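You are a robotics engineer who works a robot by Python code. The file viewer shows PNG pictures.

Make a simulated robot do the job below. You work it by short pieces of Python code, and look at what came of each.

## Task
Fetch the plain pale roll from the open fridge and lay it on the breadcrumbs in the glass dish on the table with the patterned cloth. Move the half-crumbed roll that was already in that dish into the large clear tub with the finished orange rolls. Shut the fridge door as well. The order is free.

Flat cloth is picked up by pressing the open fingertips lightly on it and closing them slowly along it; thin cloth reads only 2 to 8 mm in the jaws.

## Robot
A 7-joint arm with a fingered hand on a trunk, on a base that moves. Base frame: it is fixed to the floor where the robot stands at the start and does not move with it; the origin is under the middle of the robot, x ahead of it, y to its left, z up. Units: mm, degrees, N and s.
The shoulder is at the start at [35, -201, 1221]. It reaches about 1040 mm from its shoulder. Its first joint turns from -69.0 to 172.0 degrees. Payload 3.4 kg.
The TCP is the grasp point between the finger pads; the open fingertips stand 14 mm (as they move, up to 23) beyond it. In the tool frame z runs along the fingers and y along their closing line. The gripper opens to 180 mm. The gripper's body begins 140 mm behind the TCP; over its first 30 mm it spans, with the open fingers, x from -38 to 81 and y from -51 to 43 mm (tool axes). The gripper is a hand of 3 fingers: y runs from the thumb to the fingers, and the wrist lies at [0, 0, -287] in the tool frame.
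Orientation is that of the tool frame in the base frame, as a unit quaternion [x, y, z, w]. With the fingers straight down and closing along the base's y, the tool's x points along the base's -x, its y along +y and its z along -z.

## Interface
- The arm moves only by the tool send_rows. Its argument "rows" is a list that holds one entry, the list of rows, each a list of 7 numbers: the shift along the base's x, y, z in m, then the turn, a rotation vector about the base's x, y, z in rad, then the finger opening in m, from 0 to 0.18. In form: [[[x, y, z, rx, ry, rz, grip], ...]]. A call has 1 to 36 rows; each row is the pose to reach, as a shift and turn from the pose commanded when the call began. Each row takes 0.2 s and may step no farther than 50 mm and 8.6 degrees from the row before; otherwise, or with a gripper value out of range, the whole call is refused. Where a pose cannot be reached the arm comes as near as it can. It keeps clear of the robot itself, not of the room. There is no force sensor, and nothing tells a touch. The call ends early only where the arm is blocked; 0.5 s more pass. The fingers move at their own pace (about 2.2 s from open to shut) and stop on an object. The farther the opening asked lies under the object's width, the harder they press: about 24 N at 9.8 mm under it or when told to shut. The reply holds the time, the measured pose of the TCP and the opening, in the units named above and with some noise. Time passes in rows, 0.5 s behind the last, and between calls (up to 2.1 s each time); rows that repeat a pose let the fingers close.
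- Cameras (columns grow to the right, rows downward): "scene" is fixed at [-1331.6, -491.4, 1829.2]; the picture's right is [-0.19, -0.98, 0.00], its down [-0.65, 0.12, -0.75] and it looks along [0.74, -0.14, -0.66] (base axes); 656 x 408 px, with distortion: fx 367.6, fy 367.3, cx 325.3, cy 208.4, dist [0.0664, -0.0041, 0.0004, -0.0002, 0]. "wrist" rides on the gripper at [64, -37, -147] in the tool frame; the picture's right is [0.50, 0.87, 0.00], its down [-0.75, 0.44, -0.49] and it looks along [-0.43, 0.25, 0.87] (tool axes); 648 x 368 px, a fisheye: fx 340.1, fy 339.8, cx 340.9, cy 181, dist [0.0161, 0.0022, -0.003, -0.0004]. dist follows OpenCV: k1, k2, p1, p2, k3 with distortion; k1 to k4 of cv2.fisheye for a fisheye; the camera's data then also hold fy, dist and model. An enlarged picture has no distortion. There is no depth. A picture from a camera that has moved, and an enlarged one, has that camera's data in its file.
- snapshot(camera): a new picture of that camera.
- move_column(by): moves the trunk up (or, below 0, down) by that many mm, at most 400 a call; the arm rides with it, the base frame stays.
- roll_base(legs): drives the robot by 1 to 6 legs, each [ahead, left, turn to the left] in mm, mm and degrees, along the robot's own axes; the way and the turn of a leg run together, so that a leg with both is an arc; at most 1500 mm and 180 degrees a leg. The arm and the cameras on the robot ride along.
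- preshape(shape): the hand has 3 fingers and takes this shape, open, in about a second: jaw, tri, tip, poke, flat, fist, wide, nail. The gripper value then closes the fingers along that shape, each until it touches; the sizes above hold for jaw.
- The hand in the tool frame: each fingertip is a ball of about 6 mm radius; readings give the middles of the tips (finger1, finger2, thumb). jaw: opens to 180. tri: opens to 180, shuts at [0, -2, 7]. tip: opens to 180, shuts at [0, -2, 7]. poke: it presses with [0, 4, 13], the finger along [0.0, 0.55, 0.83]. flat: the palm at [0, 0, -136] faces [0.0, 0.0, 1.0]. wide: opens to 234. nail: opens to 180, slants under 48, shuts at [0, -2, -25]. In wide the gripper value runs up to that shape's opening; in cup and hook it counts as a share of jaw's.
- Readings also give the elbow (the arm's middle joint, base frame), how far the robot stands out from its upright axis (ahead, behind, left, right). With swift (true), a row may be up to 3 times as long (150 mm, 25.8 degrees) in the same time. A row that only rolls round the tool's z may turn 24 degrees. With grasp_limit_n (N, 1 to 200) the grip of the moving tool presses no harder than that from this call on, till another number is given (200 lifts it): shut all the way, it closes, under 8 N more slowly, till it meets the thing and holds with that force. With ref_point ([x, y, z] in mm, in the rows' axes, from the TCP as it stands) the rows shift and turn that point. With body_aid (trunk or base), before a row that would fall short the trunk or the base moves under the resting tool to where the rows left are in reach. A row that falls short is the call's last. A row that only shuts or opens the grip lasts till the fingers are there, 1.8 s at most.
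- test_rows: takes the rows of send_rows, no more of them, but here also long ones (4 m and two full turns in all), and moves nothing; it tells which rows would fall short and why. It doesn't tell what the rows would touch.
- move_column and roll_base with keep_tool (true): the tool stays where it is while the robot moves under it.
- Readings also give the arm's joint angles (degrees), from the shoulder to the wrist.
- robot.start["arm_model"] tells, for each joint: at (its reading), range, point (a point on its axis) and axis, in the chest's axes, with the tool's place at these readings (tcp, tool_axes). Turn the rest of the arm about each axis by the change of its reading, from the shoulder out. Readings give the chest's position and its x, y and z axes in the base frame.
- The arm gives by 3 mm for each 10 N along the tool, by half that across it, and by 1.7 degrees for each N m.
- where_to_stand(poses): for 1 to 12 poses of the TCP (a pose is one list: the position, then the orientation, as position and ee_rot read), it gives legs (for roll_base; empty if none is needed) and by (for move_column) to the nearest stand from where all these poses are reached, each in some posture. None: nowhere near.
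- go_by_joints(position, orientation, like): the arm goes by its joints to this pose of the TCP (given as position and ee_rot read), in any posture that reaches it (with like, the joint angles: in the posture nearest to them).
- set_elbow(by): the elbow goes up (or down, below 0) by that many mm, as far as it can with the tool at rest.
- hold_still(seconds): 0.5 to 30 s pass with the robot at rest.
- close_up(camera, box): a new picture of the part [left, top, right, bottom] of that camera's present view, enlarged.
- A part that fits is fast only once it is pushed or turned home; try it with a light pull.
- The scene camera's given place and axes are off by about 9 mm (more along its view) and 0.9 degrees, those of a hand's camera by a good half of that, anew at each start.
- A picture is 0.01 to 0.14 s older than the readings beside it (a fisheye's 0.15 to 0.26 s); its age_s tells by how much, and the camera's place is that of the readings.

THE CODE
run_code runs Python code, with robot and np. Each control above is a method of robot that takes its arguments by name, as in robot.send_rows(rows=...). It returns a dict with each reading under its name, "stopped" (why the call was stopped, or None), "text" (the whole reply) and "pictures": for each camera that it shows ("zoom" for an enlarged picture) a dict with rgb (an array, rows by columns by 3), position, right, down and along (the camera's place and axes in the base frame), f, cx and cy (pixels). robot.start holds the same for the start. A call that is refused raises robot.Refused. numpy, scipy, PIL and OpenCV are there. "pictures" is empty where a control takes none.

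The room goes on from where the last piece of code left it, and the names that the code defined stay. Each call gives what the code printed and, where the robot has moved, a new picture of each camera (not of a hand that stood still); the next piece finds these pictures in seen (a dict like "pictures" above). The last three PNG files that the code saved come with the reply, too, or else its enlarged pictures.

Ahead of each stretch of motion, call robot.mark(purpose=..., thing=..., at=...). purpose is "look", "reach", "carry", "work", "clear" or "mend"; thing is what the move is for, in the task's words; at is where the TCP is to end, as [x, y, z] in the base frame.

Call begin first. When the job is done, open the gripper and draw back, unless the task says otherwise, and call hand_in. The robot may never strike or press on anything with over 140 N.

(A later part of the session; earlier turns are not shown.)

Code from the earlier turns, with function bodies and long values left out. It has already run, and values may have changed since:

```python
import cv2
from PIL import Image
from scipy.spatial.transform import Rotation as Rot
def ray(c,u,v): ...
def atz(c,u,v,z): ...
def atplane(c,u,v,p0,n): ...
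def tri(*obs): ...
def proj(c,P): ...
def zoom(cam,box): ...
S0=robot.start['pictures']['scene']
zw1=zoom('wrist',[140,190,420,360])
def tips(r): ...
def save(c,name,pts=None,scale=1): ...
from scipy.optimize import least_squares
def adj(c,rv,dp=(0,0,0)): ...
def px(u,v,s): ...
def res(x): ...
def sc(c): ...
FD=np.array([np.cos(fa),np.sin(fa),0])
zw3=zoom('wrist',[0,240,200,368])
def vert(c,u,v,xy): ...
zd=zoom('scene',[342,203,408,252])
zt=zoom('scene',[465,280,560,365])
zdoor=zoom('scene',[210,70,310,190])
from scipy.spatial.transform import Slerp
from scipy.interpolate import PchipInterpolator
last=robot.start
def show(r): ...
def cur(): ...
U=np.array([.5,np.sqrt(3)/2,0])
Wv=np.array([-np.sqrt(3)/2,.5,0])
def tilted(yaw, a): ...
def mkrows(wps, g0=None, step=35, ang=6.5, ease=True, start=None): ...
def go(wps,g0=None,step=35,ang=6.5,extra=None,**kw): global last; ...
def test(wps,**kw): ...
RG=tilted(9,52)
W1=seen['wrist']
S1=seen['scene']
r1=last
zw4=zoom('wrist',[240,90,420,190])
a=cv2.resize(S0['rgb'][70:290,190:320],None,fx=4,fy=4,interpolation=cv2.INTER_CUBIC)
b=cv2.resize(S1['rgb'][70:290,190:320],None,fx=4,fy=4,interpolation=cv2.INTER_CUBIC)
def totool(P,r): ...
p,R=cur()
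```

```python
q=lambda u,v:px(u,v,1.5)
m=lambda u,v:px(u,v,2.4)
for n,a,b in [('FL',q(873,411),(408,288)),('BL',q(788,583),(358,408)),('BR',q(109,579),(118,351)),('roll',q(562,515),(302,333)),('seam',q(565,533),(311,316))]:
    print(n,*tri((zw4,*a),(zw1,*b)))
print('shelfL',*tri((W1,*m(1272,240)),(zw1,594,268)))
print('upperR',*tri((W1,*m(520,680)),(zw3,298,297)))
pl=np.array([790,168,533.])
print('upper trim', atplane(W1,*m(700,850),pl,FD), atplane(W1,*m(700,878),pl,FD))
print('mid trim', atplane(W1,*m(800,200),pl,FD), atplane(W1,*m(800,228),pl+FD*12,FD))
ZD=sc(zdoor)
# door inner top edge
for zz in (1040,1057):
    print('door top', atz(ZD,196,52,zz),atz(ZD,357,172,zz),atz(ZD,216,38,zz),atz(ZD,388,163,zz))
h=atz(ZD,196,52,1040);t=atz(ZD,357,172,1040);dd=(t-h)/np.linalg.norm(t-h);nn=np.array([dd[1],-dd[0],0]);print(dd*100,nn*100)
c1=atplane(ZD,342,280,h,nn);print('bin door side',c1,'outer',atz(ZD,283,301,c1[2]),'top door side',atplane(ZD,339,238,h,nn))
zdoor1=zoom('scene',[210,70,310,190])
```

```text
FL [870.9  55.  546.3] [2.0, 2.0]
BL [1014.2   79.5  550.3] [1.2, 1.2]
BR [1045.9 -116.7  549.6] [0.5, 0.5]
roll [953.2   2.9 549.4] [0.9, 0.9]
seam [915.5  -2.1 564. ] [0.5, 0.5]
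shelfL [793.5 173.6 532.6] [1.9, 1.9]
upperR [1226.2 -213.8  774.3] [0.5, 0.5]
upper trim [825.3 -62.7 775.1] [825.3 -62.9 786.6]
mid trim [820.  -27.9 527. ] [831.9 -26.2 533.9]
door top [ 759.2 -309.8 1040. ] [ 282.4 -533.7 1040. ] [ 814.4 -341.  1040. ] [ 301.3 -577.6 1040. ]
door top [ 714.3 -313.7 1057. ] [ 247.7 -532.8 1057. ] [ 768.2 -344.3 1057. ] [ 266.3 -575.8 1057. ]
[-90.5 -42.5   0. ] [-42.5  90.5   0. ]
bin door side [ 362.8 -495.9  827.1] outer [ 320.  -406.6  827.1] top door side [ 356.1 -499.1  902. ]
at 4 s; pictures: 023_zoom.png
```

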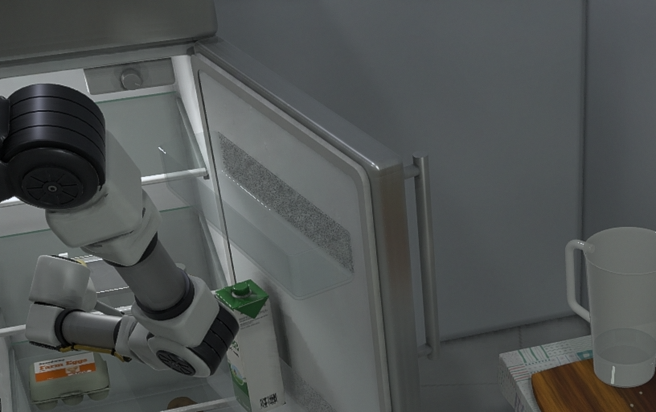

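```python
def mask_roll(c,seed,lo,hi):
    hsv=cv2.cvtColor(c['rgb'],cv2.COLOR_RGB2HSV)
    mk=cv2.inRange(hsv,np.array(lo),np.array(hi));mk=cv2.morphologyEx(mk,cv2.MORPH_OPEN,np.ones((5,5),np.uint8))
    n,lab=cv2.connectedComponents(mk);mk=(lab==lab[int(seed[1]),int(seed[0])])
    ys,xs=np.nonzero(mk);return np.stack([xs,ys],1).astype(float)
TH=np.linspace(0,2*np.pi,36,endpoint=False);DIR=np.stack([np.cos(TH),np.sin(TH)],1)
def rollpts(x):
    cx,cy,cz,yaw,L,rho,e=x[:7];pit=x[7] if len(x)>7 else 0
    t=np.linspace(0,np.pi/2,8);s=L/2-e+e*np.sin(t);rr=rho*np.cos(t)**0.7
    s=np.r_[s,-s];rr=np.nan_to_num(np.r_[rr,rr]);ph=np.linspace(0,2*np.pi,32,endpoint=False)
    P=np.stack([np.repeat(s,32),np.outer(rr,np.cos(ph)).ravel(),np.outer(rr,np.sin(ph)).ravel()],1)
    return Rot.from_euler('yz',[pit,yaw],degrees=True).apply(P)+[cx,cy,cz]
def fitroll(views,x0,prior=None):
    H=[(c,(p@DIR.T).max(0)+.5) for c,p in views]
    def rs(x):
        P=rollpts(x);r=[((proj(c,P)@DIR.T).max(0)-h)/c['f']*np.linalg.norm(x[:3]-c['position']) for c,h in H]
        if prior: r.append(np.array(prior(x)))
        return np.concatenate(r)
    s=least_squares(rs,x0);return s.x,np.sqrt(np.mean(s.fun**2))
pa=mask_roll(zw1,(302,333),(18,85,70),(35,255,255));pb=mask_roll(zw4,q(562,515),(18,95,70),(35,255,255))
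xr,e=fitroll([(zw1,pa),(zw4,pb)],[950,2,550,9,90,16,12]);print(xr,e)
save(zw1,'a.png',rollpts(xr)[::7]);save(zw4,'b.png',rollpts(xr)[::7])
```

```text
[780.5 -30.2 631.4  -3.2  22.1  60.9  11.9] 46.20653387547144
at 4 s; pictures: a.png, b.png
```

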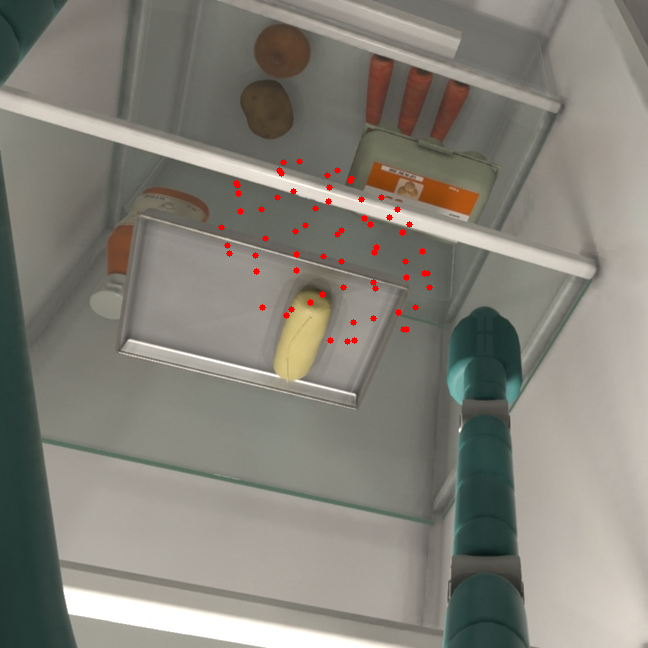

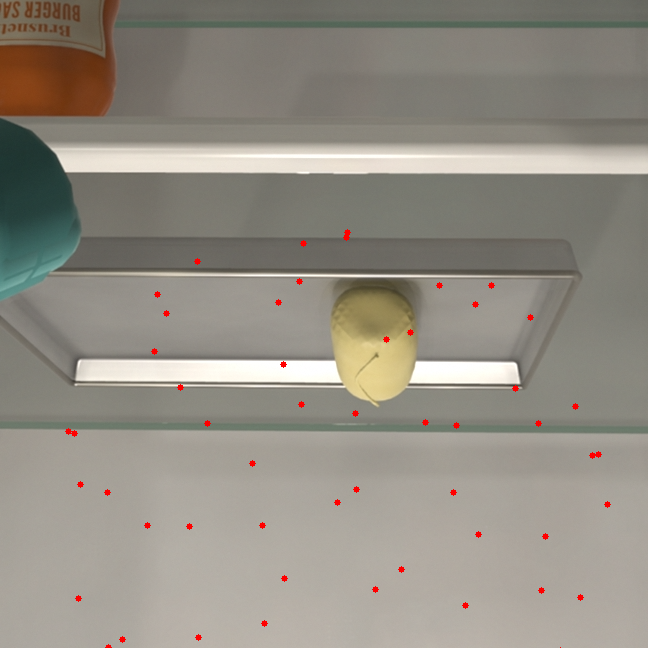

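```python
print(len(pa),len(pb))
for c,pts in((zw1,[(302,333),(313,295),(315,283),(335,330),(290,370)]),(zw4,[(375,343),(375,295),(375,283),(425,320),(375,395)])):
    hsv=cv2.cvtColor(c['rgb'],cv2.COLOR_RGB2HSV);print([hsv[v,u].tolist() for u,v in pts])
```

```text
3228 414188
[[23, 103, 213], [23, 110, 128], [23, 47, 97], [23, 22, 142], [23, 99, 213]]
[[23, 93, 213], [23, 108, 128], [23, 94, 81], [20, 25, 150], [23, 92, 229]]
at 4 s; pictures: none, as the robot has not moved
```

```python
pa=mask_roll(zw1,(302,333),(18,70,90),(35,255,255));pb=mask_roll(zw4,q(562,515),(18,70,92),(35,255,255))
print(len(pa),len(pb))
xr,e=fitroll([(zw1,pa),(zw4,pb)],[950,2,550,9,90,16,12]);print(xr,e)
save(zw4,'b.png',rollpts(xr)[::7])
```

```text
3325 7969
[954.8   2.8 550.8   9.8  84.   15.1  11.7] 1.0313639708582663
at 4 s; pictures: b.png
```

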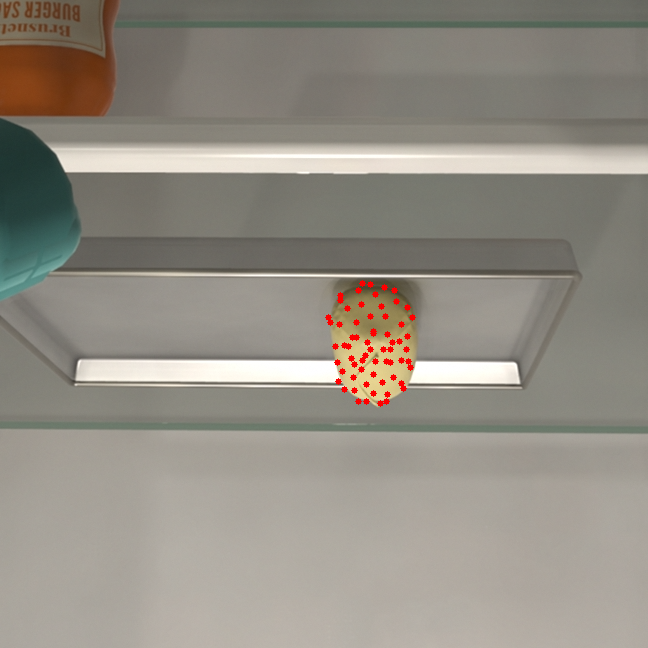

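```python
zp2=zoom('wrist',[305,225,385,305]);zp3=zoom('wrist',[185,70,275,150])
def camtool(c,r):
    R=Rot.from_quat(r['ee_rot']).inv();d=dict(c)
    for k in('right','down','along'): d[k]=R.apply(c[k])
    d['position']=R.apply(np.array(c['position'])-np.array(r['position']));return d
def padpts(dirv,Rr,rad=14,z0=-13,z1=11):
    ph=np.linspace(0,2*np.pi,24,endpoint=False);c=np.array([dirv[0],dirv[1],0])*Rr
    return np.vstack([c+np.stack([rad*np.cos(ph),rad*np.sin(ph),0*ph+z],1) for z in(z0,z1)])
c2=camtool(zp2,last);c3=camtool(zp3,last)
save(c2,'a.png',np.vstack([padpts(Wv,62.3),last['fingertips'][1]]));save(c3,'b.png',np.vstack([padpts([0,-1],62.3),last['fingertips'][2]]))
```

```text
at 4 s; pictures: a.png, b.png
```

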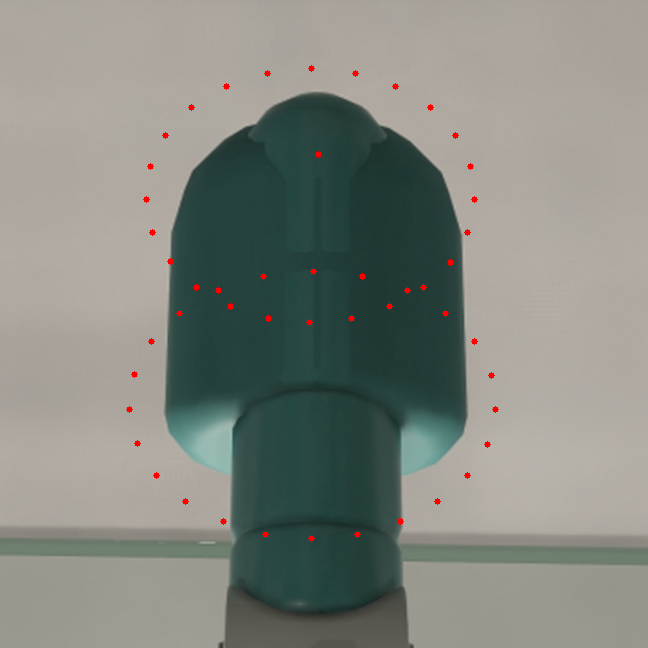

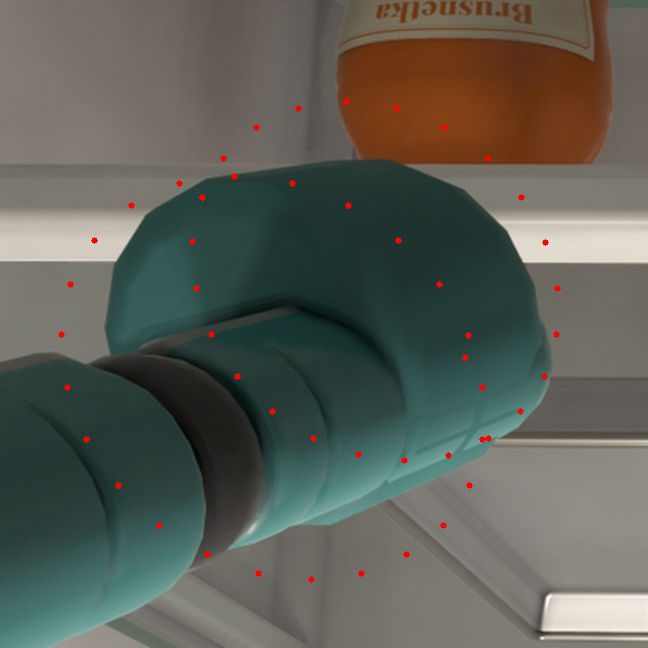

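```python
robot.mark(purpose="reach",thing="plain pale roll",at=[963,4,566])
last=robot.roll_base(legs=[[190,140,0]],keep_tool=True);show(last)
RG=tilted(9.6,55)
test([([800,-23,615],RG,75),([895,-7,600],RG,62),([963,4,566],RG,58)])
```

```text
stopped : None
t : 8.7
position : [689.2, -40.9, 633.1]
ee_rot : [0.165, 0.884, 0.143, 0.413]
grip_width : 94.2
fingertips : [[45.9, 26.8, 6.4], [-46.3, 27.4, 6.8], [-0.1, -53.9, 7.3]]
joint angles : [-4.6, 41.3, -48.1, 105.1, -33.5, -39.5, 15.7]
elbow : [208.1, -299.1, 917.7]
robot x, y, heading : [189.1, 141.3, -0.0]
stands out : [547.0, 287.0, 271.0, 526.0]
trunk travel left (down, up) : [-328.0, 214.0]
every row is in reach
fingertips at the last pose, as now bent (base frame): [[946.0, 49.0, 540.0], [998.0, 11.0, 605.0], [961.0, -43.0, 539.0]]
at 9 s; pictures: scene, wrist
```

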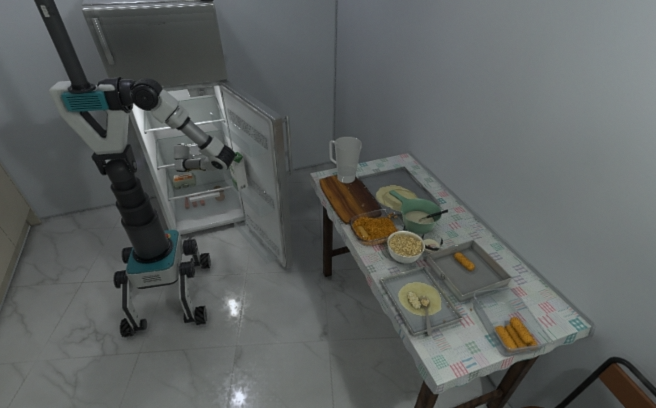

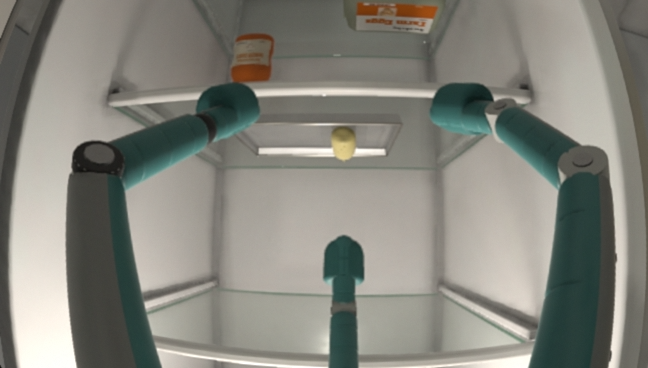

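```python
r=go([([800,-23,615],RG,72),([900,-6.5,596],RG,60)],step=32)
W2=seen['wrist'] if False else r['pictures']['wrist'];r2=r
zw5=zoom('wrist',[230,60,450,280])
```

```text
stopped : None
t : 10.9
position : [898.9, -6.8, 594.9]
ee_rot : [0.159, 0.873, 0.157, 0.434]
grip_width : 59.4
fingertips : [[31.1, 17.8, 7.2], [-31.4, 18.3, 7.5], [-0.5, -36.0, 7.7]]
joint angles : [21.3, 23.1, -51.1, 67.8, -26.6, -24.1, 11.0]
elbow : [357.4, -191.2, 880.7]
robot x, y, heading : [189.0, 141.2, -0.0]
stands out : [745.0, 287.0, 271.0, 419.0]
trunk travel left (down, up) : [-328.0, 214.0]
Traceback (most recent call last):
  File "code17", line 3, in <module>
    W2=seen['wrist'] if False else r['pictures']['wrist'];r2=r
                                   ~~~~~~~~~~~~~^^^^^^^^^
KeyError: 'wrist'
at 11 s; pictures: scene, wrist
```

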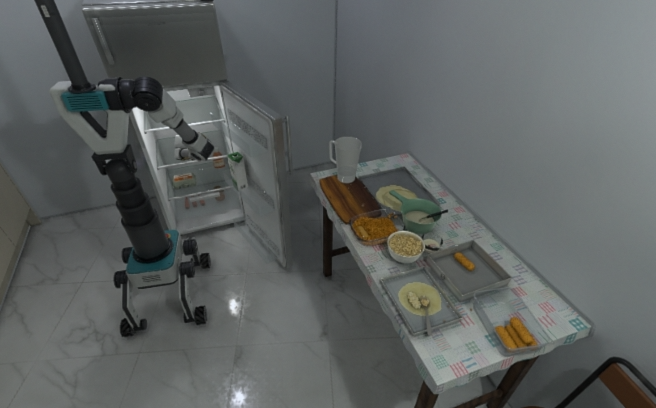

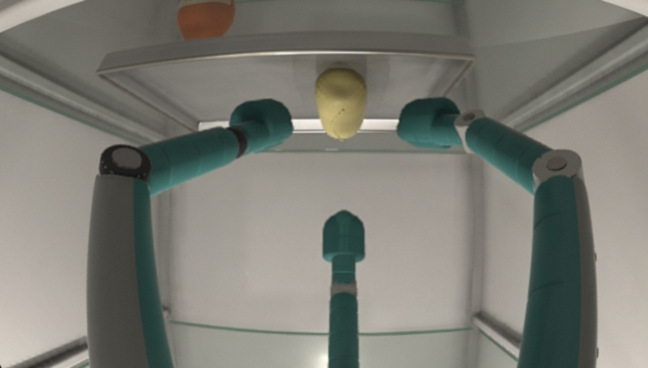

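```python
W2=seen['wrist'];r2=last
zw5=zoom('wrist',[260,30,420,190])
pc=mask_roll(zw5,(325,300),(18,70,80),(35,255,255));print(len(pc))
xr,e=fitroll([(zw1,pa),(zw4,pb),(zw5,pc)],xr);print(xr,e)
xr2,e=fitroll([(zw4,pb),(zw5,pc)],xr);print(xr2,e)
print('FL',*tri((W2,477,57),(zw4,*q(873,411)),(zw1,408,288)))
print('FR',*tri((W2,97,73),(zw1,139,212)))
print('BL',*tri((W2,430,131),(zw4,*q(788,583))))
save(zw5,'a.png',rollpts(xr)[::7])
zs7=zoom('scene',[150,105,240,175]);save(zs7,'b.png')
```

```text
48547
[956.6   2.8 547.9  10.1  78.8  15.3   4.2] 2.432351907485195
[907.9  -4.9 563.1  10.8  92.8  13.4  32.7] 1.1913317369734653
FL [871.1  55.2 545.2] [1.7, 2.1, 2.2]
FR [ 900.2 -142.5  545.7] [0.6, 0.6]
BL [938.1  57.8 567. ] [1.3, 1.3]
at 11 s; pictures: a.png, b.png
```

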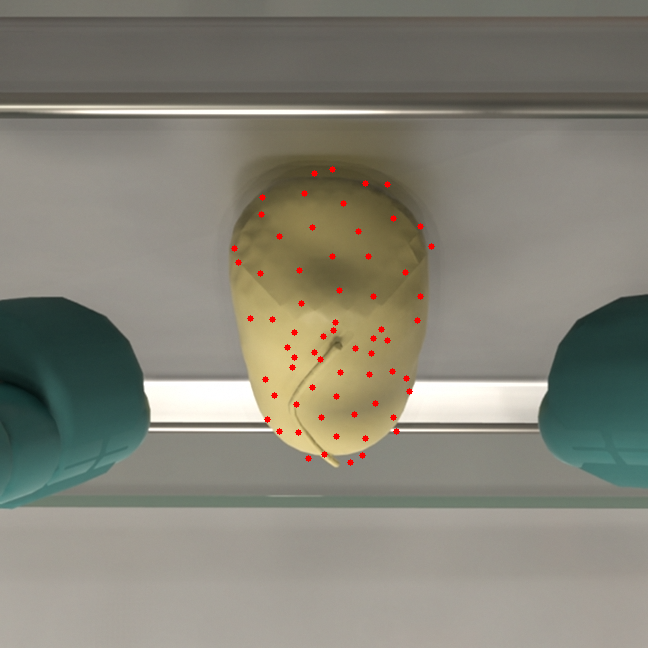

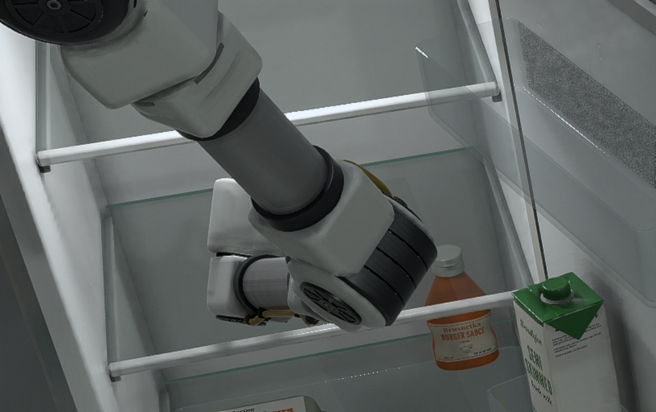

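```python
za=zoom('wrist',[420,20,500,100]);zb=zoom('wrist',[80,35,160,115]);zc=zoom('wrist',[180,90,260,170])
```

```text
at 11 s; pictures: 033_zoom.png, 034_zoom.png, 035_zoom.png
```

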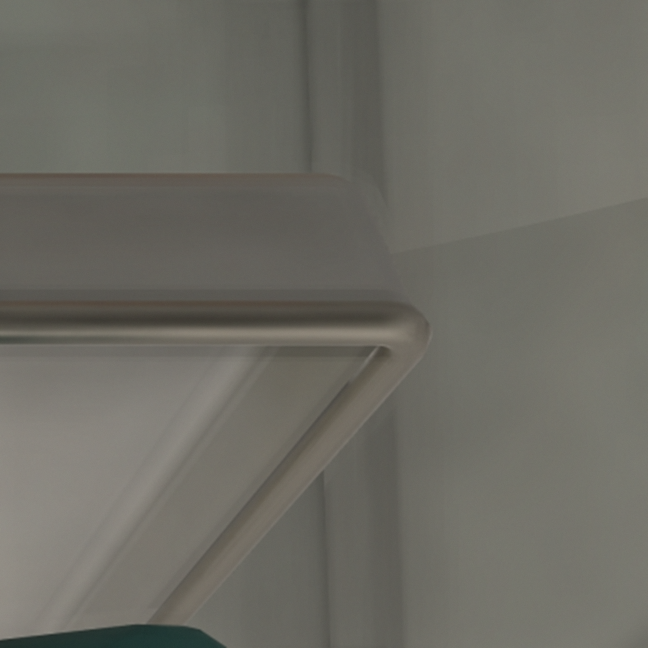

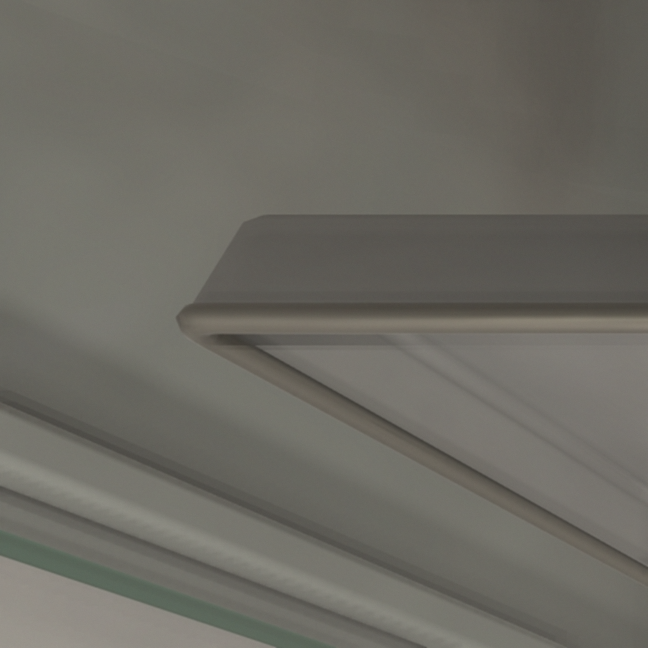

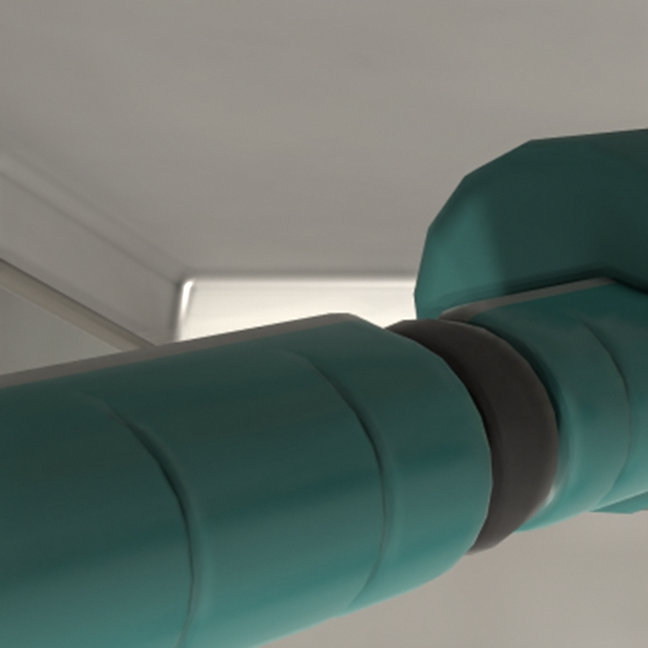

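```python
def wadj(c,r,x):
    R=Rot.from_quat(r['ee_rot']);return adj(c,R.apply(x[:3]),R.apply(x[3:6]))
r0=robot.start
obs={'FL':[(za,r2,408,324),(zw4,r1,*q(867,412)),(zw1,r0,407,289)],
'FR':[(zb,r2,194,319),(zw1,r0,140,213)],
'BL':[(zw4,r1,*q(786,582)),(zw1,r0,357,407)],
'BR':[(zw4,r1,*q(111,577)),(zw1,r0,119,351)],
'flBR':[(zc,r2,188,277),(zw4,r1,*q(119,538)),(zw1,r0,129,339)],
'seam':[(zw5,r2,338,343),(zw4,r1,*q(565,533)),(zw1,r0,311,316)]}
nm=list(obs)
def res2(x):
    P=x[6:].reshape(-1,3);r=[]
    for n,p in zip(nm,P):
        for c,rr,u,v in obs[n]:
            r+=list((proj(wadj(c,rr,x),p)[0]-[u,v])/c['f']*np.linalg.norm(p-c['position'])/0.8)
    z=P[:4,2];r+=list((z-z.mean())/.3)
    for c,tp,uv in((zp2,1,(316,160)),(zp3,2,(470,360))):
        r+=list((proj(wadj(c,r1,x),tips(r1)[tp])[0]-uv)/c['f']*190/0.7)
    r+=list(x[:3]/0.006)+list(x[3:6]/3)
    return np.array(r)
s2=least_squares(res2,np.r_[np.zeros(6),np.array([[871,55,546],[900,-142,546],[1014,79,546],[1045,-117,546],[1040,-113,534],[915,-2,562]]).ravel()],x_scale=np.r_[[.01]*3,[3]*21])
WC=s2.x[:6].copy();print(s2.cost,np.degrees(WC[:3])*10,WC[3:])
for n,p in zip(nm,s2.x[6:].reshape(-1,3)):print(n,p)
def wc(c,r=None): return wadj(c,last if r is None else r,WC)
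FLp=s2.x[6:9]
print('tray underside',atplane(wc(za,r2),300,174,FLp+FD*3,FD))
def rollpts(x):
    cx,cy,cz,yaw,L,rho,e=x[:7];hz=x[7] if len(x)>7 else rho
    t=np.linspace(0,np.pi/2,8);s=L/2-e+e*np.sin(t);rr=np.abs(np.cos(t))**0.7
    s=np.r_[s,-s];rr=np.r_[rr,rr];ph=np.linspace(0,2*np.pi,32,endpoint=False)
    P=np.stack([np.repeat(s,32),rho*np.outer(rr,np.cos(ph)).ravel(),hz*np.outer(rr,np.sin(ph)).ravel()],1)
    return Rot.from_euler('z',yaw,degrees=True).apply(P)+[cx,cy,cz]
pc=mask_roll(zw5,(325,300),(18,75,105),(35,255,255))
xr,e=fitroll([(wc(zw1,r0),pa),(wc(zw4,r1),pb),(wc(zw5,r2),pc)],[955,2,548,9.6,84,16,12,14]);print(xr,e)
save(wc(zw5,r2),'a.png',rollpts(xr)[::3])
```

```text
9.289972941538537 [ 6.2  1.7 -1.6] [-1.3  1.4  1.7]
FL [868.2  51.  546. ]
FR [ 899.4 -142.4  546.1]
BL [1012.7   76.3  546.2]
BR [1046.9 -117.8  546.1]
flBR [1042.9 -116.   535.8]
seam [913.3  -4.3 562.4]
tray underside [872.   45.5 532.9]
[952.1   0.5 549.8  10.2  85.7  14.9   8.   11.7] 0.8306125895548386
at 11 s; pictures: a.png
```

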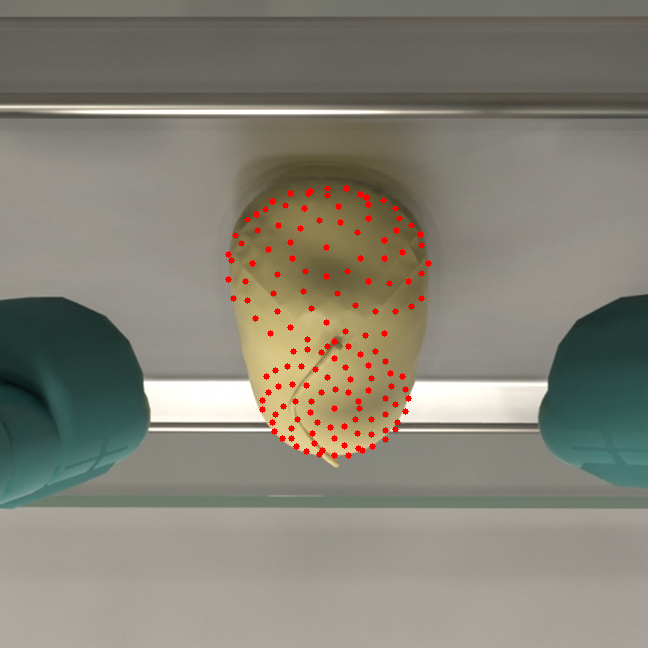

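```python
def mkrows(wps,g0=None,step=35,ang=6.5,ease=True,start=None):
    p0,R0=cur() if start is None else start
    P=[p0]+[np.array(w[0],float) for w in wps];Rs=[R0]+[w[1] for w in wps]
    d=[max(np.linalg.norm(P[i+1]-P[i])/step,np.degrees((Rs[i+1]*Rs[i].inv()).magnitude())/ang,0.3) for i in range(len(wps))]
    s=np.r_[0,np.cumsum(d)]
    fp=PchipInterpolator(s,np.array(P)) if len(P)>2 else (lambda t:P[0]+(P[1]-P[0])*t/s[-1])
    sl=Slerp(s,Rot.concatenate(Rs))
    n=int(np.ceil(s[-1]))+(1 if ease else 0)
    v=np.ones(n)
    if ease and n>2: v[0]=.6;v[-1]=.4
    ts=np.minimum(np.cumsum(v)/v.sum()*s[-1],s[-1]);rows=[]
    for t in ts:
        i=min(max(int(np.searchsorted(s,t-1e-9))-1,0),len(wps)-1)
        rows.append([*((fp(t)-p0)/1000),*((sl(t)*R0.inv()).as_rotvec()),wps[i][2]/1000])
    return [[float(x) for x in r] for r in rows]
def row(P,R,g):
    p0,R0=cur();return [float(x) for x in [*((np.array(P,float)-p0)/1000),*((R*R0.inv()).as_rotvec()),g/1000]]
def send(rows,**kw):
    global last
    last=robot.send_rows(rows=[rows],**kw);show(last);return last
RG=tilted(10,55)
rows=mkrows([([942,-1.2,578],RG,56),([960,1.8,566.5],RG,56)],step=18)
rows+=[row([960,1.8,566],RG,46),row([960,1.8,564],RG,34),row([960,1.8,562.7],RG,34),row([960,1.8,562.7],RG,34),row([960,1.8,562.7],RG,34)]
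r=send(rows,grasp_limit_n=12)
```

```text
stopped : None
t : 14.7
position : [961.1, 0.3, 562.4]
ee_rot : [0.153, 0.874, 0.156, 0.433]
grip_width : 27.1
fingertips : [[17.3, 11.7, 7.9], [-16.9, 10.2, 7.7], [0.4, -20.6, 7.8]]
joint angles : [28.8, 10.5, -42.7, 41.9, -36.0, -10.5, 11.0]
elbow : [414.0, -112.8, 886.7]
robot x, y, heading : [189.0, 141.2, -0.0]
stands out : [796.0, 286.0, 271.0, 335.0]
trunk travel left (down, up) : [-328.0, 214.0]
at 15 s; pictures: scene, wrist
```

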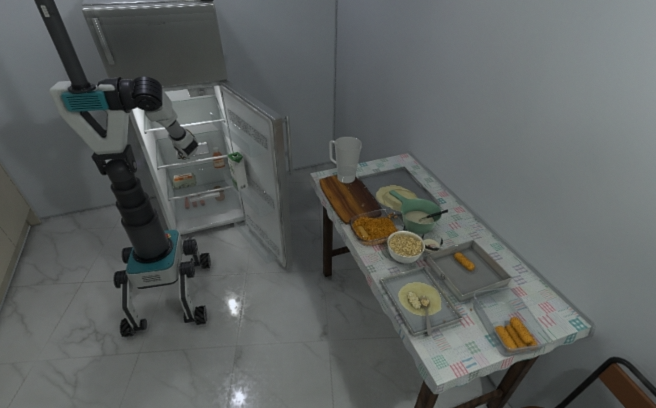

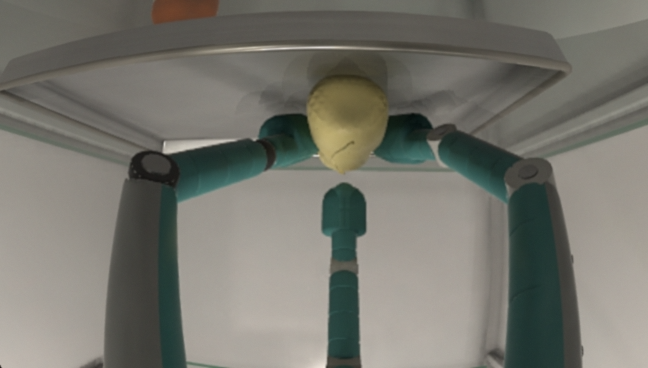

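```python
print(last['text'])
zg=zoom('wrist',[245,45,445,245])
save(wc(zg),'a.png',np.vstack([rollpts(xr)[::5],tips(last)]),1.4)
zs8=zoom('scene',[150,115,230,175]);save(zs8,'b.png')
```

```text
t: 14.7
position: [961.1, 0.3, 562.4]
ee_rot: [0.153, 0.874, 0.156, 0.433]
grip_width: 27.1
shape: jaw
fingertips: [[17.3, 11.7, 7.9], [-16.9, 10.2, 7.7], [0.4, -20.6, 7.8]]
joint angles: [28.8, 10.5, -42.7, 41.9, -36.0, -10.5, 11.0]
elbow: [414.0, -112.8, 886.7]
joints allow a turn about the tool's z of: [300.0, -280.0]
trunk travel left (down, up): [-328.0, 214.0]
robot x, y, heading: [189.0, 141.2, -0.0]
stands out: [796.0, 286.0, 271.0, 335.0]
chest position: [208.3, 135.3, 1221.3]
chest axes: [[0.9986, 0.0001, -0.053], [0.0, 1.0, 0.0031], [0.053, -0.0031, 0.9986]]
at 15 s; pictures: a.png, b.png
```

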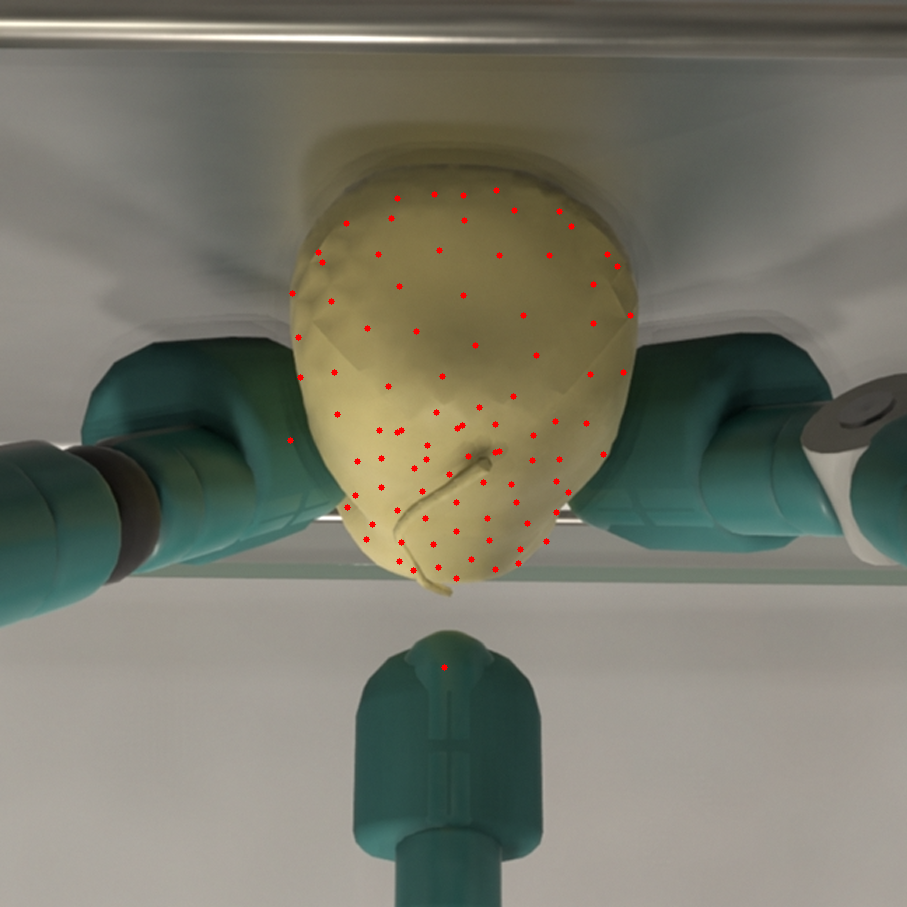

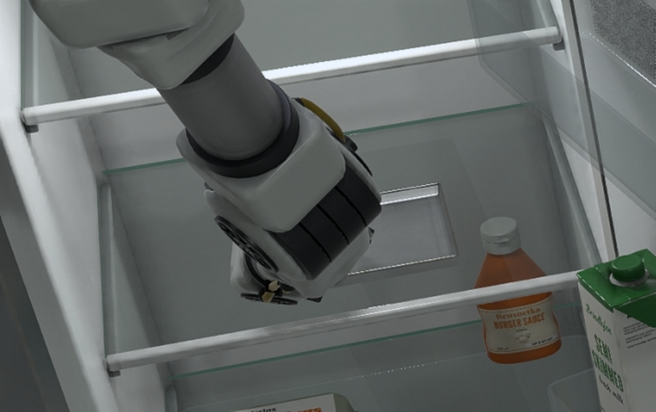

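```python
robot.mark(purpose="carry",thing="plain pale roll",at=[-170,-900,790])
p,R=cur()
r=send(mkrows([(p+[-4,-.7,10],RG,34),(p+[-30,-5.3,28],RG,34)],step=12))
```

```text
stopped : None
t : 16.3
position : [931.7, -4.1, 591.4]
ee_rot : [0.153, 0.873, 0.16, 0.436]
grip_width : 27.4
fingertips : [[18.4, 11.7, 7.7], [-16.9, 10.2, 7.7], [0.1, -20.9, 9.0]]
joint angles : [26.1, 20.5, -53.0, 59.3, -27.6, -19.8, 13.5]
elbow : [387.5, -174.6, 889.2]
robot x, y, heading : [189.0, 141.2, -0.0]
stands out : [766.0, 286.0, 271.0, 401.0]
trunk travel left (down, up) : [-328.0, 214.0]
at 16 s; pictures: scene, wrist
```

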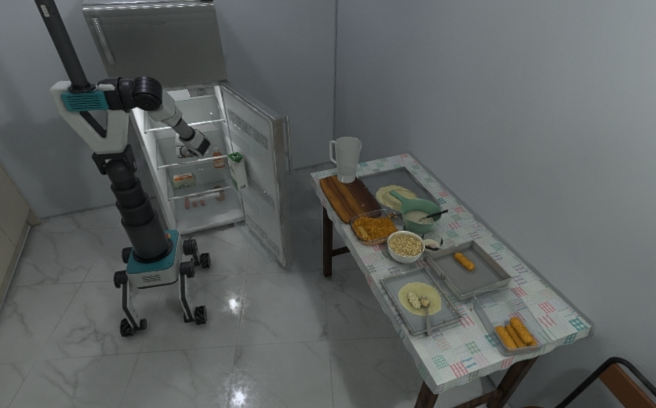

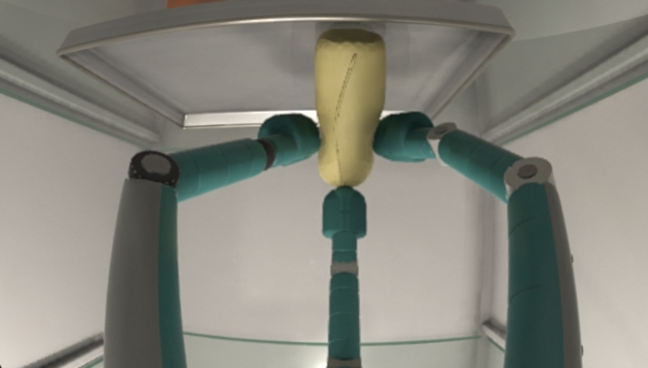

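```python
zg2=zoom('wrist',[245,10,445,210]);r3=last
pg=mask_roll(zg2,(345,330),(18,75,95),(35,255,255));print(len(pg))
def rollgen(c,R,L=86,rho=15,hz=13,e=9):
    return R.apply(rollpts([0,0,0,0,L,rho,e,hz]))+c
def fithand(c,p,x0,pin=None):
    h=(p@DIR.T).max(0)+.5
    def rs(x):
        R=Rot.from_euler('yz',x[3:5],degrees=True);P=rollgen(x[:3],R)
        r=((proj(c,P)@DIR.T).max(0)-h)/c['f']*np.linalg.norm(x[:3]-c['position'])
        if pin is not None:
            d=R.inv().apply(pin-x[:3]);r=np.r_[r,d[1]/1,d[2]/1]
        return r
    s=least_squares(rs,x0);return s.x,np.sqrt(np.mean(s.fun**2))
T=tips(last);pin=(T[0]+T[2])/2;print(T,pin)
xh,e=fithand(wc(zg2),pg,np.r_[pin-[5,0,4],-30,10],pin);print(xh,e)
Rr=Rot.from_euler('yz',xh[3:5],degrees=True);PP=rollgen(xh[:3],Rr);print('lowest',PP[PP[:,2].argmin()],'pinch on roll',Rr.inv().apply(pin-xh[:3]),'f2',Rr.inv().apply(T[1]-xh[:3]))
save(wc(zg2),'a.png',np.vstack([PP[::3],T]),1.4)
```

```text
80325
[[928.9  15.1 578.8]
 [948.9  -0.6 603.2]
 [936.3 -21.6 577.6]] [932.6  -3.3 578.2]
[921.2  -3.  571.2 -30.6   8.5] 1.0063787430272997
lowest [895.   -7.  541.6] pinch on roll [13.1 -1.9  0.3] f2 [40.2 -1.7 13.5]
at 16 s; pictures: a.png
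```

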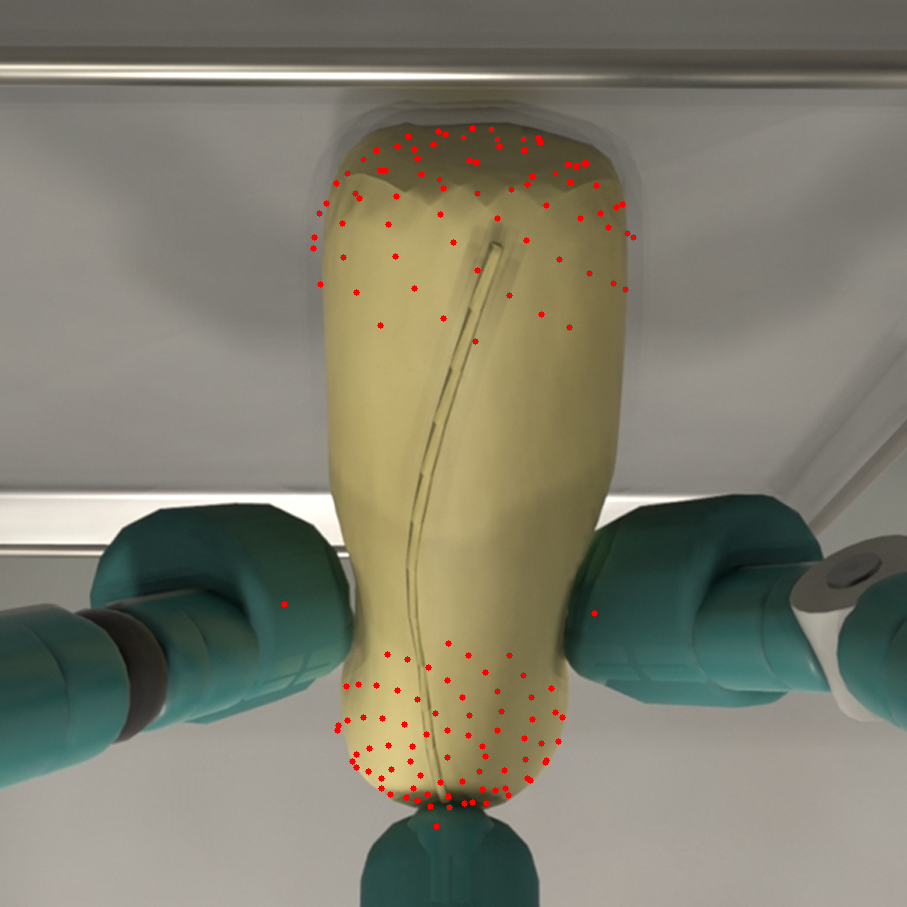

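```python
p,R=cur()
r=send(mkrows([(p+[-5,-.9,15],RG,34),(p+[-25,-4.4,26],RG,34)],step=14))
```

```text
stopped : None
t : 17.6
position : [905.7, -8.2, 616.4]
ee_rot : [0.155, 0.874, 0.156, 0.434]
grip_width : 27.4
fingertips : [[18.4, 11.7, 7.7], [-16.9, 10.2, 7.7], [0.1, -20.9, 9.0]]
joint angles : [24.6, 26.6, -56.4, 71.8, -21.9, -27.4, 11.7]
elbow : [373.5, -210.5, 898.4]
robot x, y, heading : [189.0, 141.2, -0.0]
stands out : [742.0, 286.0, 271.0, 439.0]
trunk travel left (down, up) : [-328.0, 214.0]
at 18 s; pictures: scene, wrist
```

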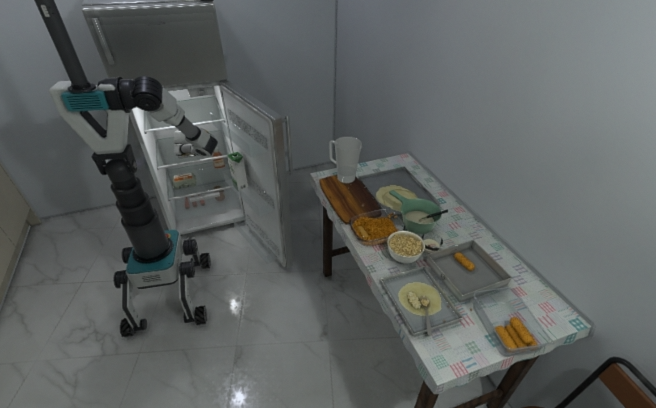

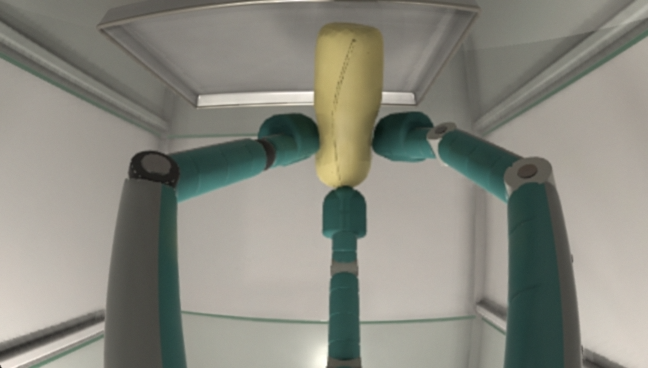

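```python
zg3=zoom('wrist',[245,10,445,210]);r4=last
pg=mask_roll(zg3,(345,330),(18,75,95),(35,255,255));print(len(pg))
T=tips(last);pin=(T[0]+T[2])/2;print(T,pin)
xh,e=fithand(wc(zg3),pg,np.r_[pin-[10,0,8],-35,10],pin);print(xh,e)
Rr=Rot.from_euler('yz',xh[3:5],degrees=True);PP=rollgen(xh[:3],Rr);print('lowest',PP[PP[:,2].argmin()],'pinch on roll',Rr.inv().apply(pin-xh[:3]),'f2',Rr.inv().apply(T[1]-xh[:3]))
save(wc(zg3),'a.png',np.vstack([PP[::3],T]),1.4)
ZDs=sc(zd);ZT=sc(zt)
for zt0 in (730,760):
    print('table',zt0)
    print(' half roll',atz(ZDs,195,200,zt0+28),atz(ZDs,258,285,zt0+28))
    print(' dish rim',[atz(ZDs,u,v,zt0+48) for u,v in[(113,160),(190,290),(260,322),(430,288),(578,205),(500,90),(410,52),(200,98)]])
    print(' tub rim',[atz(ZT,u,v,zt0+70) for u,v in[(152,68),(318,38),(520,298),(305,335)]])
```

```text
88978
[[902.9  10.9 603.7]
 [923.   -4.8 628.1]
 [910.1 -25.8 602.6]] [906.5  -7.4 603.2]
[896.8  -8.5 593.9 -37.7   6.9] 0.6209025492274088
lowest [872.3 -11.5 561. ] pinch on roll [13.4 -0.1  1.4] f2 [41.9  0.6 10.9]
table 730
 half roll [-217.2 -854.5  758. ] [-283.3 -869.   758. ]
 dish rim [array([-200.9, -814.6,  778. ]), array([-299.9, -828.6,  778. ]), array([-327.6, -855.9,  778. ]), array([-320.9, -943.4,  778. ]), array([ -278.4, -1034.9,   778. ]), array([ -186.6, -1026.1,   778. ]), array([-147.9, -989.7,  778. ]), array([-162.7, -870.6,  778. ])]
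 tub rim [array([ -655.2, -1136.2,   800. ]), array([ -653.7, -1264.8,   800. ]), array([ -862., -1275.,   800.]), array([ -859. , -1129.4,   800. ])]
table 760
 half roll [-248.4 -844.4  788. ] [-312.6 -858.5  788. ]
 dish rim [array([-233.1, -805.4,  808. ]), array([-329.3, -819. ,  808. ]), array([-356.2, -845.6,  808. ]), array([-349.7, -930.6,  808. ]), array([ -308.4, -1019.5,   808. ]), array([ -219.2, -1010.9,   808. ]), array([-181.7, -975.5,  808. ]), array([-196. , -859.8,  808. ])]
 tub rim [array([ -674.9, -1117.4,   830. ]), array([ -673.4, -1242.3,   830. ]), array([ -875.7, -1252.2,   830. ]), array([ -872.8, -1110.9,   830. ])]
at 18 s; pictures: a.png
```

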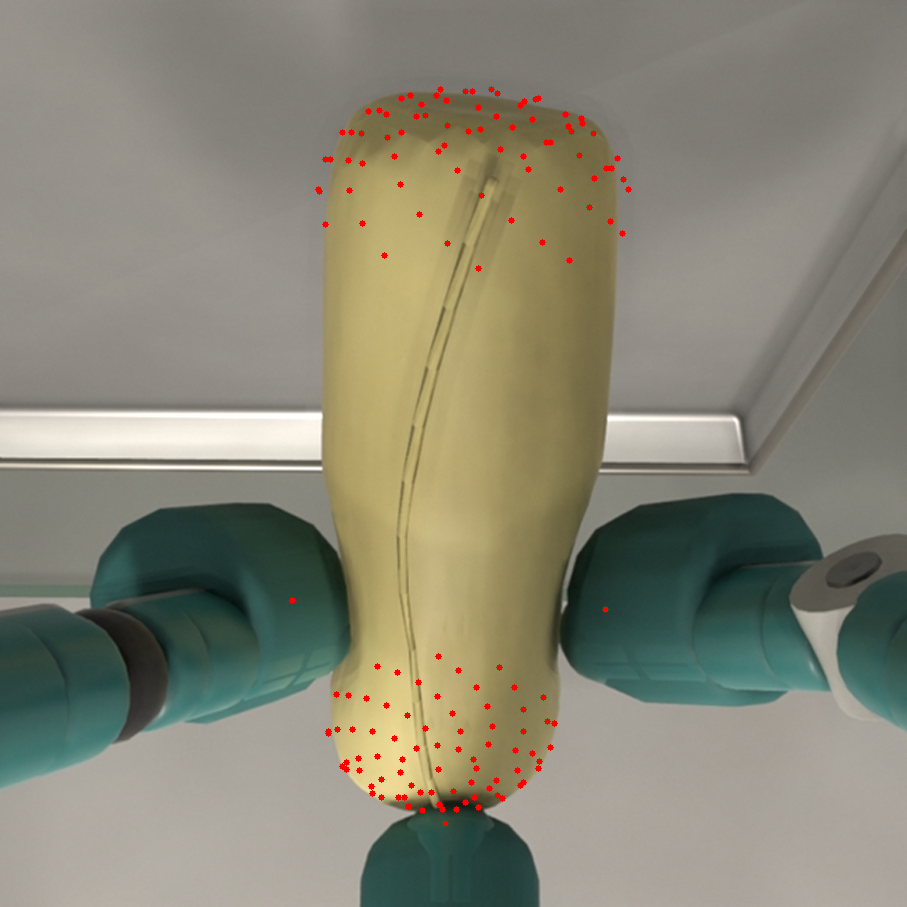

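```python
def leg_to(x,y,h,frm=None):
    x0,y0,h0=last['robot x, y, heading'] if frm is None else frm
    th=np.radians(h-h0);c,s=np.cos(np.radians(h0)),np.sin(np.radians(h0))
    d=np.array([[c,s],[-s,c]])@np.array([x-x0,y-y0])
    V=np.eye(2) if abs(th)<1e-4 else np.array([[np.sin(th),-(1-np.cos(th))],[1-np.cos(th),np.sin(th)]])/th
    v=np.linalg.solve(V,d);return [float(v[0]),float(v[1]),float(h-h0)]
last=robot.roll_base(legs=[leg_to(-330,55,0)]);show(last)
b=last['robot x, y, heading']
PC=np.array([b[0]+551,b[1]-136,950]);RC=tilted(60,20)
test([(PC,RC,34)])
```

```text
stopped : None
t : 20.6
position : [393.9, -93.5, 617.1]
ee_rot : [0.155, 0.874, 0.157, 0.432]
grip_width : 27.4
fingertips : [[18.4, 11.7, 7.7], [-16.9, 10.2, 7.7], [0.1, -20.9, 9.0]]
joint angles : [24.7, 26.5, -56.4, 71.7, -22.0, -27.4, 11.7]
elbow : [-137.9, -297.1, 896.0]
robot x, y, heading : [-323.8, 53.9, 0.0]
stands out : [742.0, 290.0, 265.0, 439.0]
trunk travel left (down, up) : [-329.0, 214.0]
every row is in reach
fingertips at the last pose, as now bent (base frame): [[206.0, -78.0, 939.0], [237.0, -64.0, 950.0], [239.0, -98.0, 939.0]]
at 21 s; pictures: scene, wrist
```

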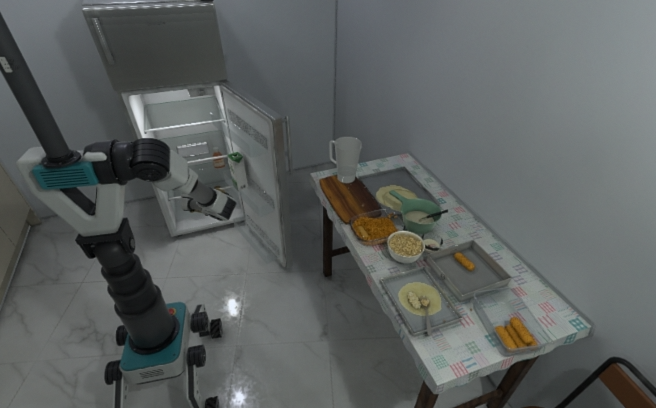

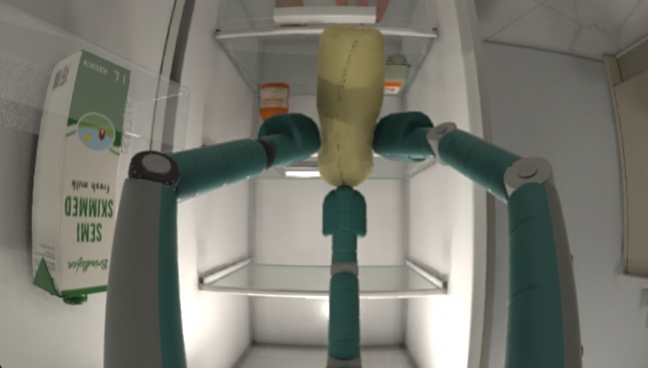

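```python
W3=seen['wrist'];r5=last
zdoor2=zoom('scene',[100,60,310,290]);zfr=zoom('scene',[110,70,240,130])
r=go([(PC,RC,34)],step=38,ang=6.5)
assert last['stopped'] is None and last['grip_width']>22
print(leg_to(-520,-430,-50))
```

```text
stopped : None
t : 24.1
position : [223.9, -79.6, 948.1]
ee_rot : [-0.254, 0.951, 0.126, 0.124]
grip_width : 33.9
fingertips : [[19.9, 13.0, 8.4], [-20.1, 12.3, 7.4], [0.0, -22.9, 7.5]]
joint angles : [79.6, 55.8, -75.2, 124.8, 83.2, -77.4, -51.9]
elbow : [-49.7, -449.6, 1175.6]
robot x, y, heading : [-323.4, 53.8, 0.0]
stands out : [582.0, 290.0, 265.0, 581.0]
trunk travel left (down, up) : [-329.0, 214.0]
[27.135480115782748, -538.4831389983708, -50.0]
at 24 s; pictures: scene, wrist, 049_zoom.png, 050_zoom.png
```

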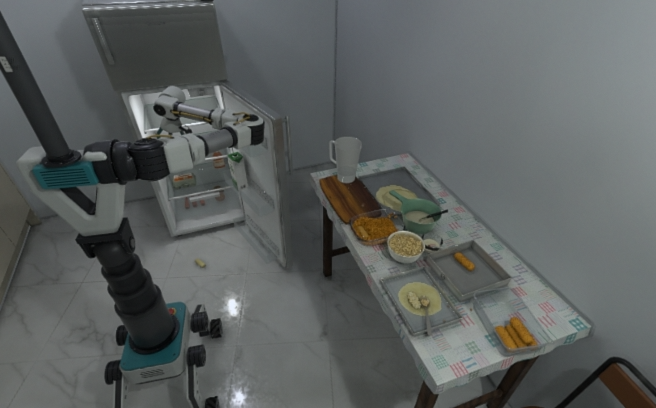

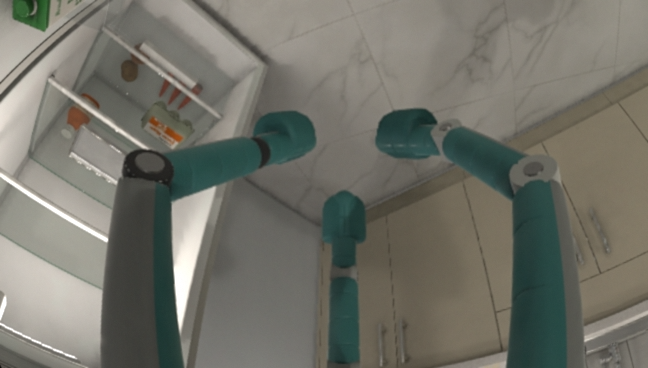

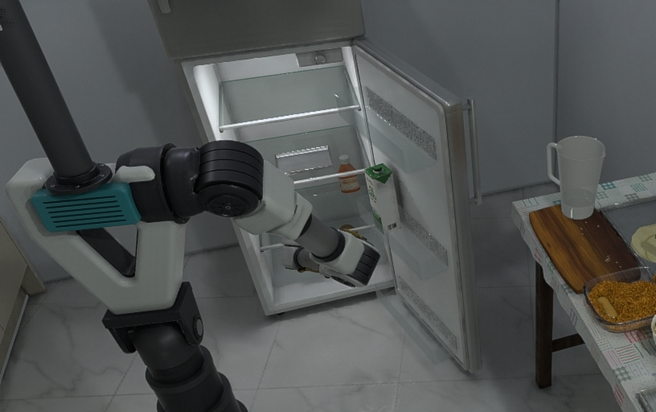

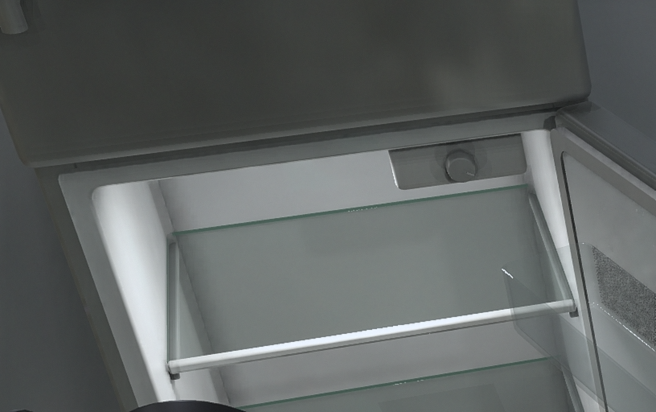

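```python
zf=zoom('scene',[175,245,227,281]);ZF=sc(zf)
print(atz(sc(seen['scene']),200,263,13))
print(last['text'])
```

```text
[421.3   1.2  13. ]
t: 24.1
position: [223.9, -79.6, 948.1]
ee_rot: [-0.254, 0.951, 0.126, 0.124]
grip_width: 33.9
shape: jaw
fingertips: [[19.9, 13.0, 8.4], [-20.1, 12.3, 7.4], [0.0, -22.9, 7.5]]
joint angles: [79.6, 55.8, -75.2, 124.8, 83.2, -77.4, -51.9]
elbow: [-49.7, -449.6, 1175.6]
joints allow a turn about the tool's z of: [220.0, -120.0]
trunk travel left (down, up): [-329.0, 214.0]
robot x, y, heading: [-323.4, 53.8, 0.0]
stands out: [582.0, 290.0, 265.0, 581.0]
chest position: [-304.4, 45.9, 1222.3]
chest axes: [[0.9986, 0.002, -0.052], [-0.0017, 1.0, 0.0045], [0.052, -0.0044, 0.9986]]
at 24 s; pictures: 053_zoom.png
```

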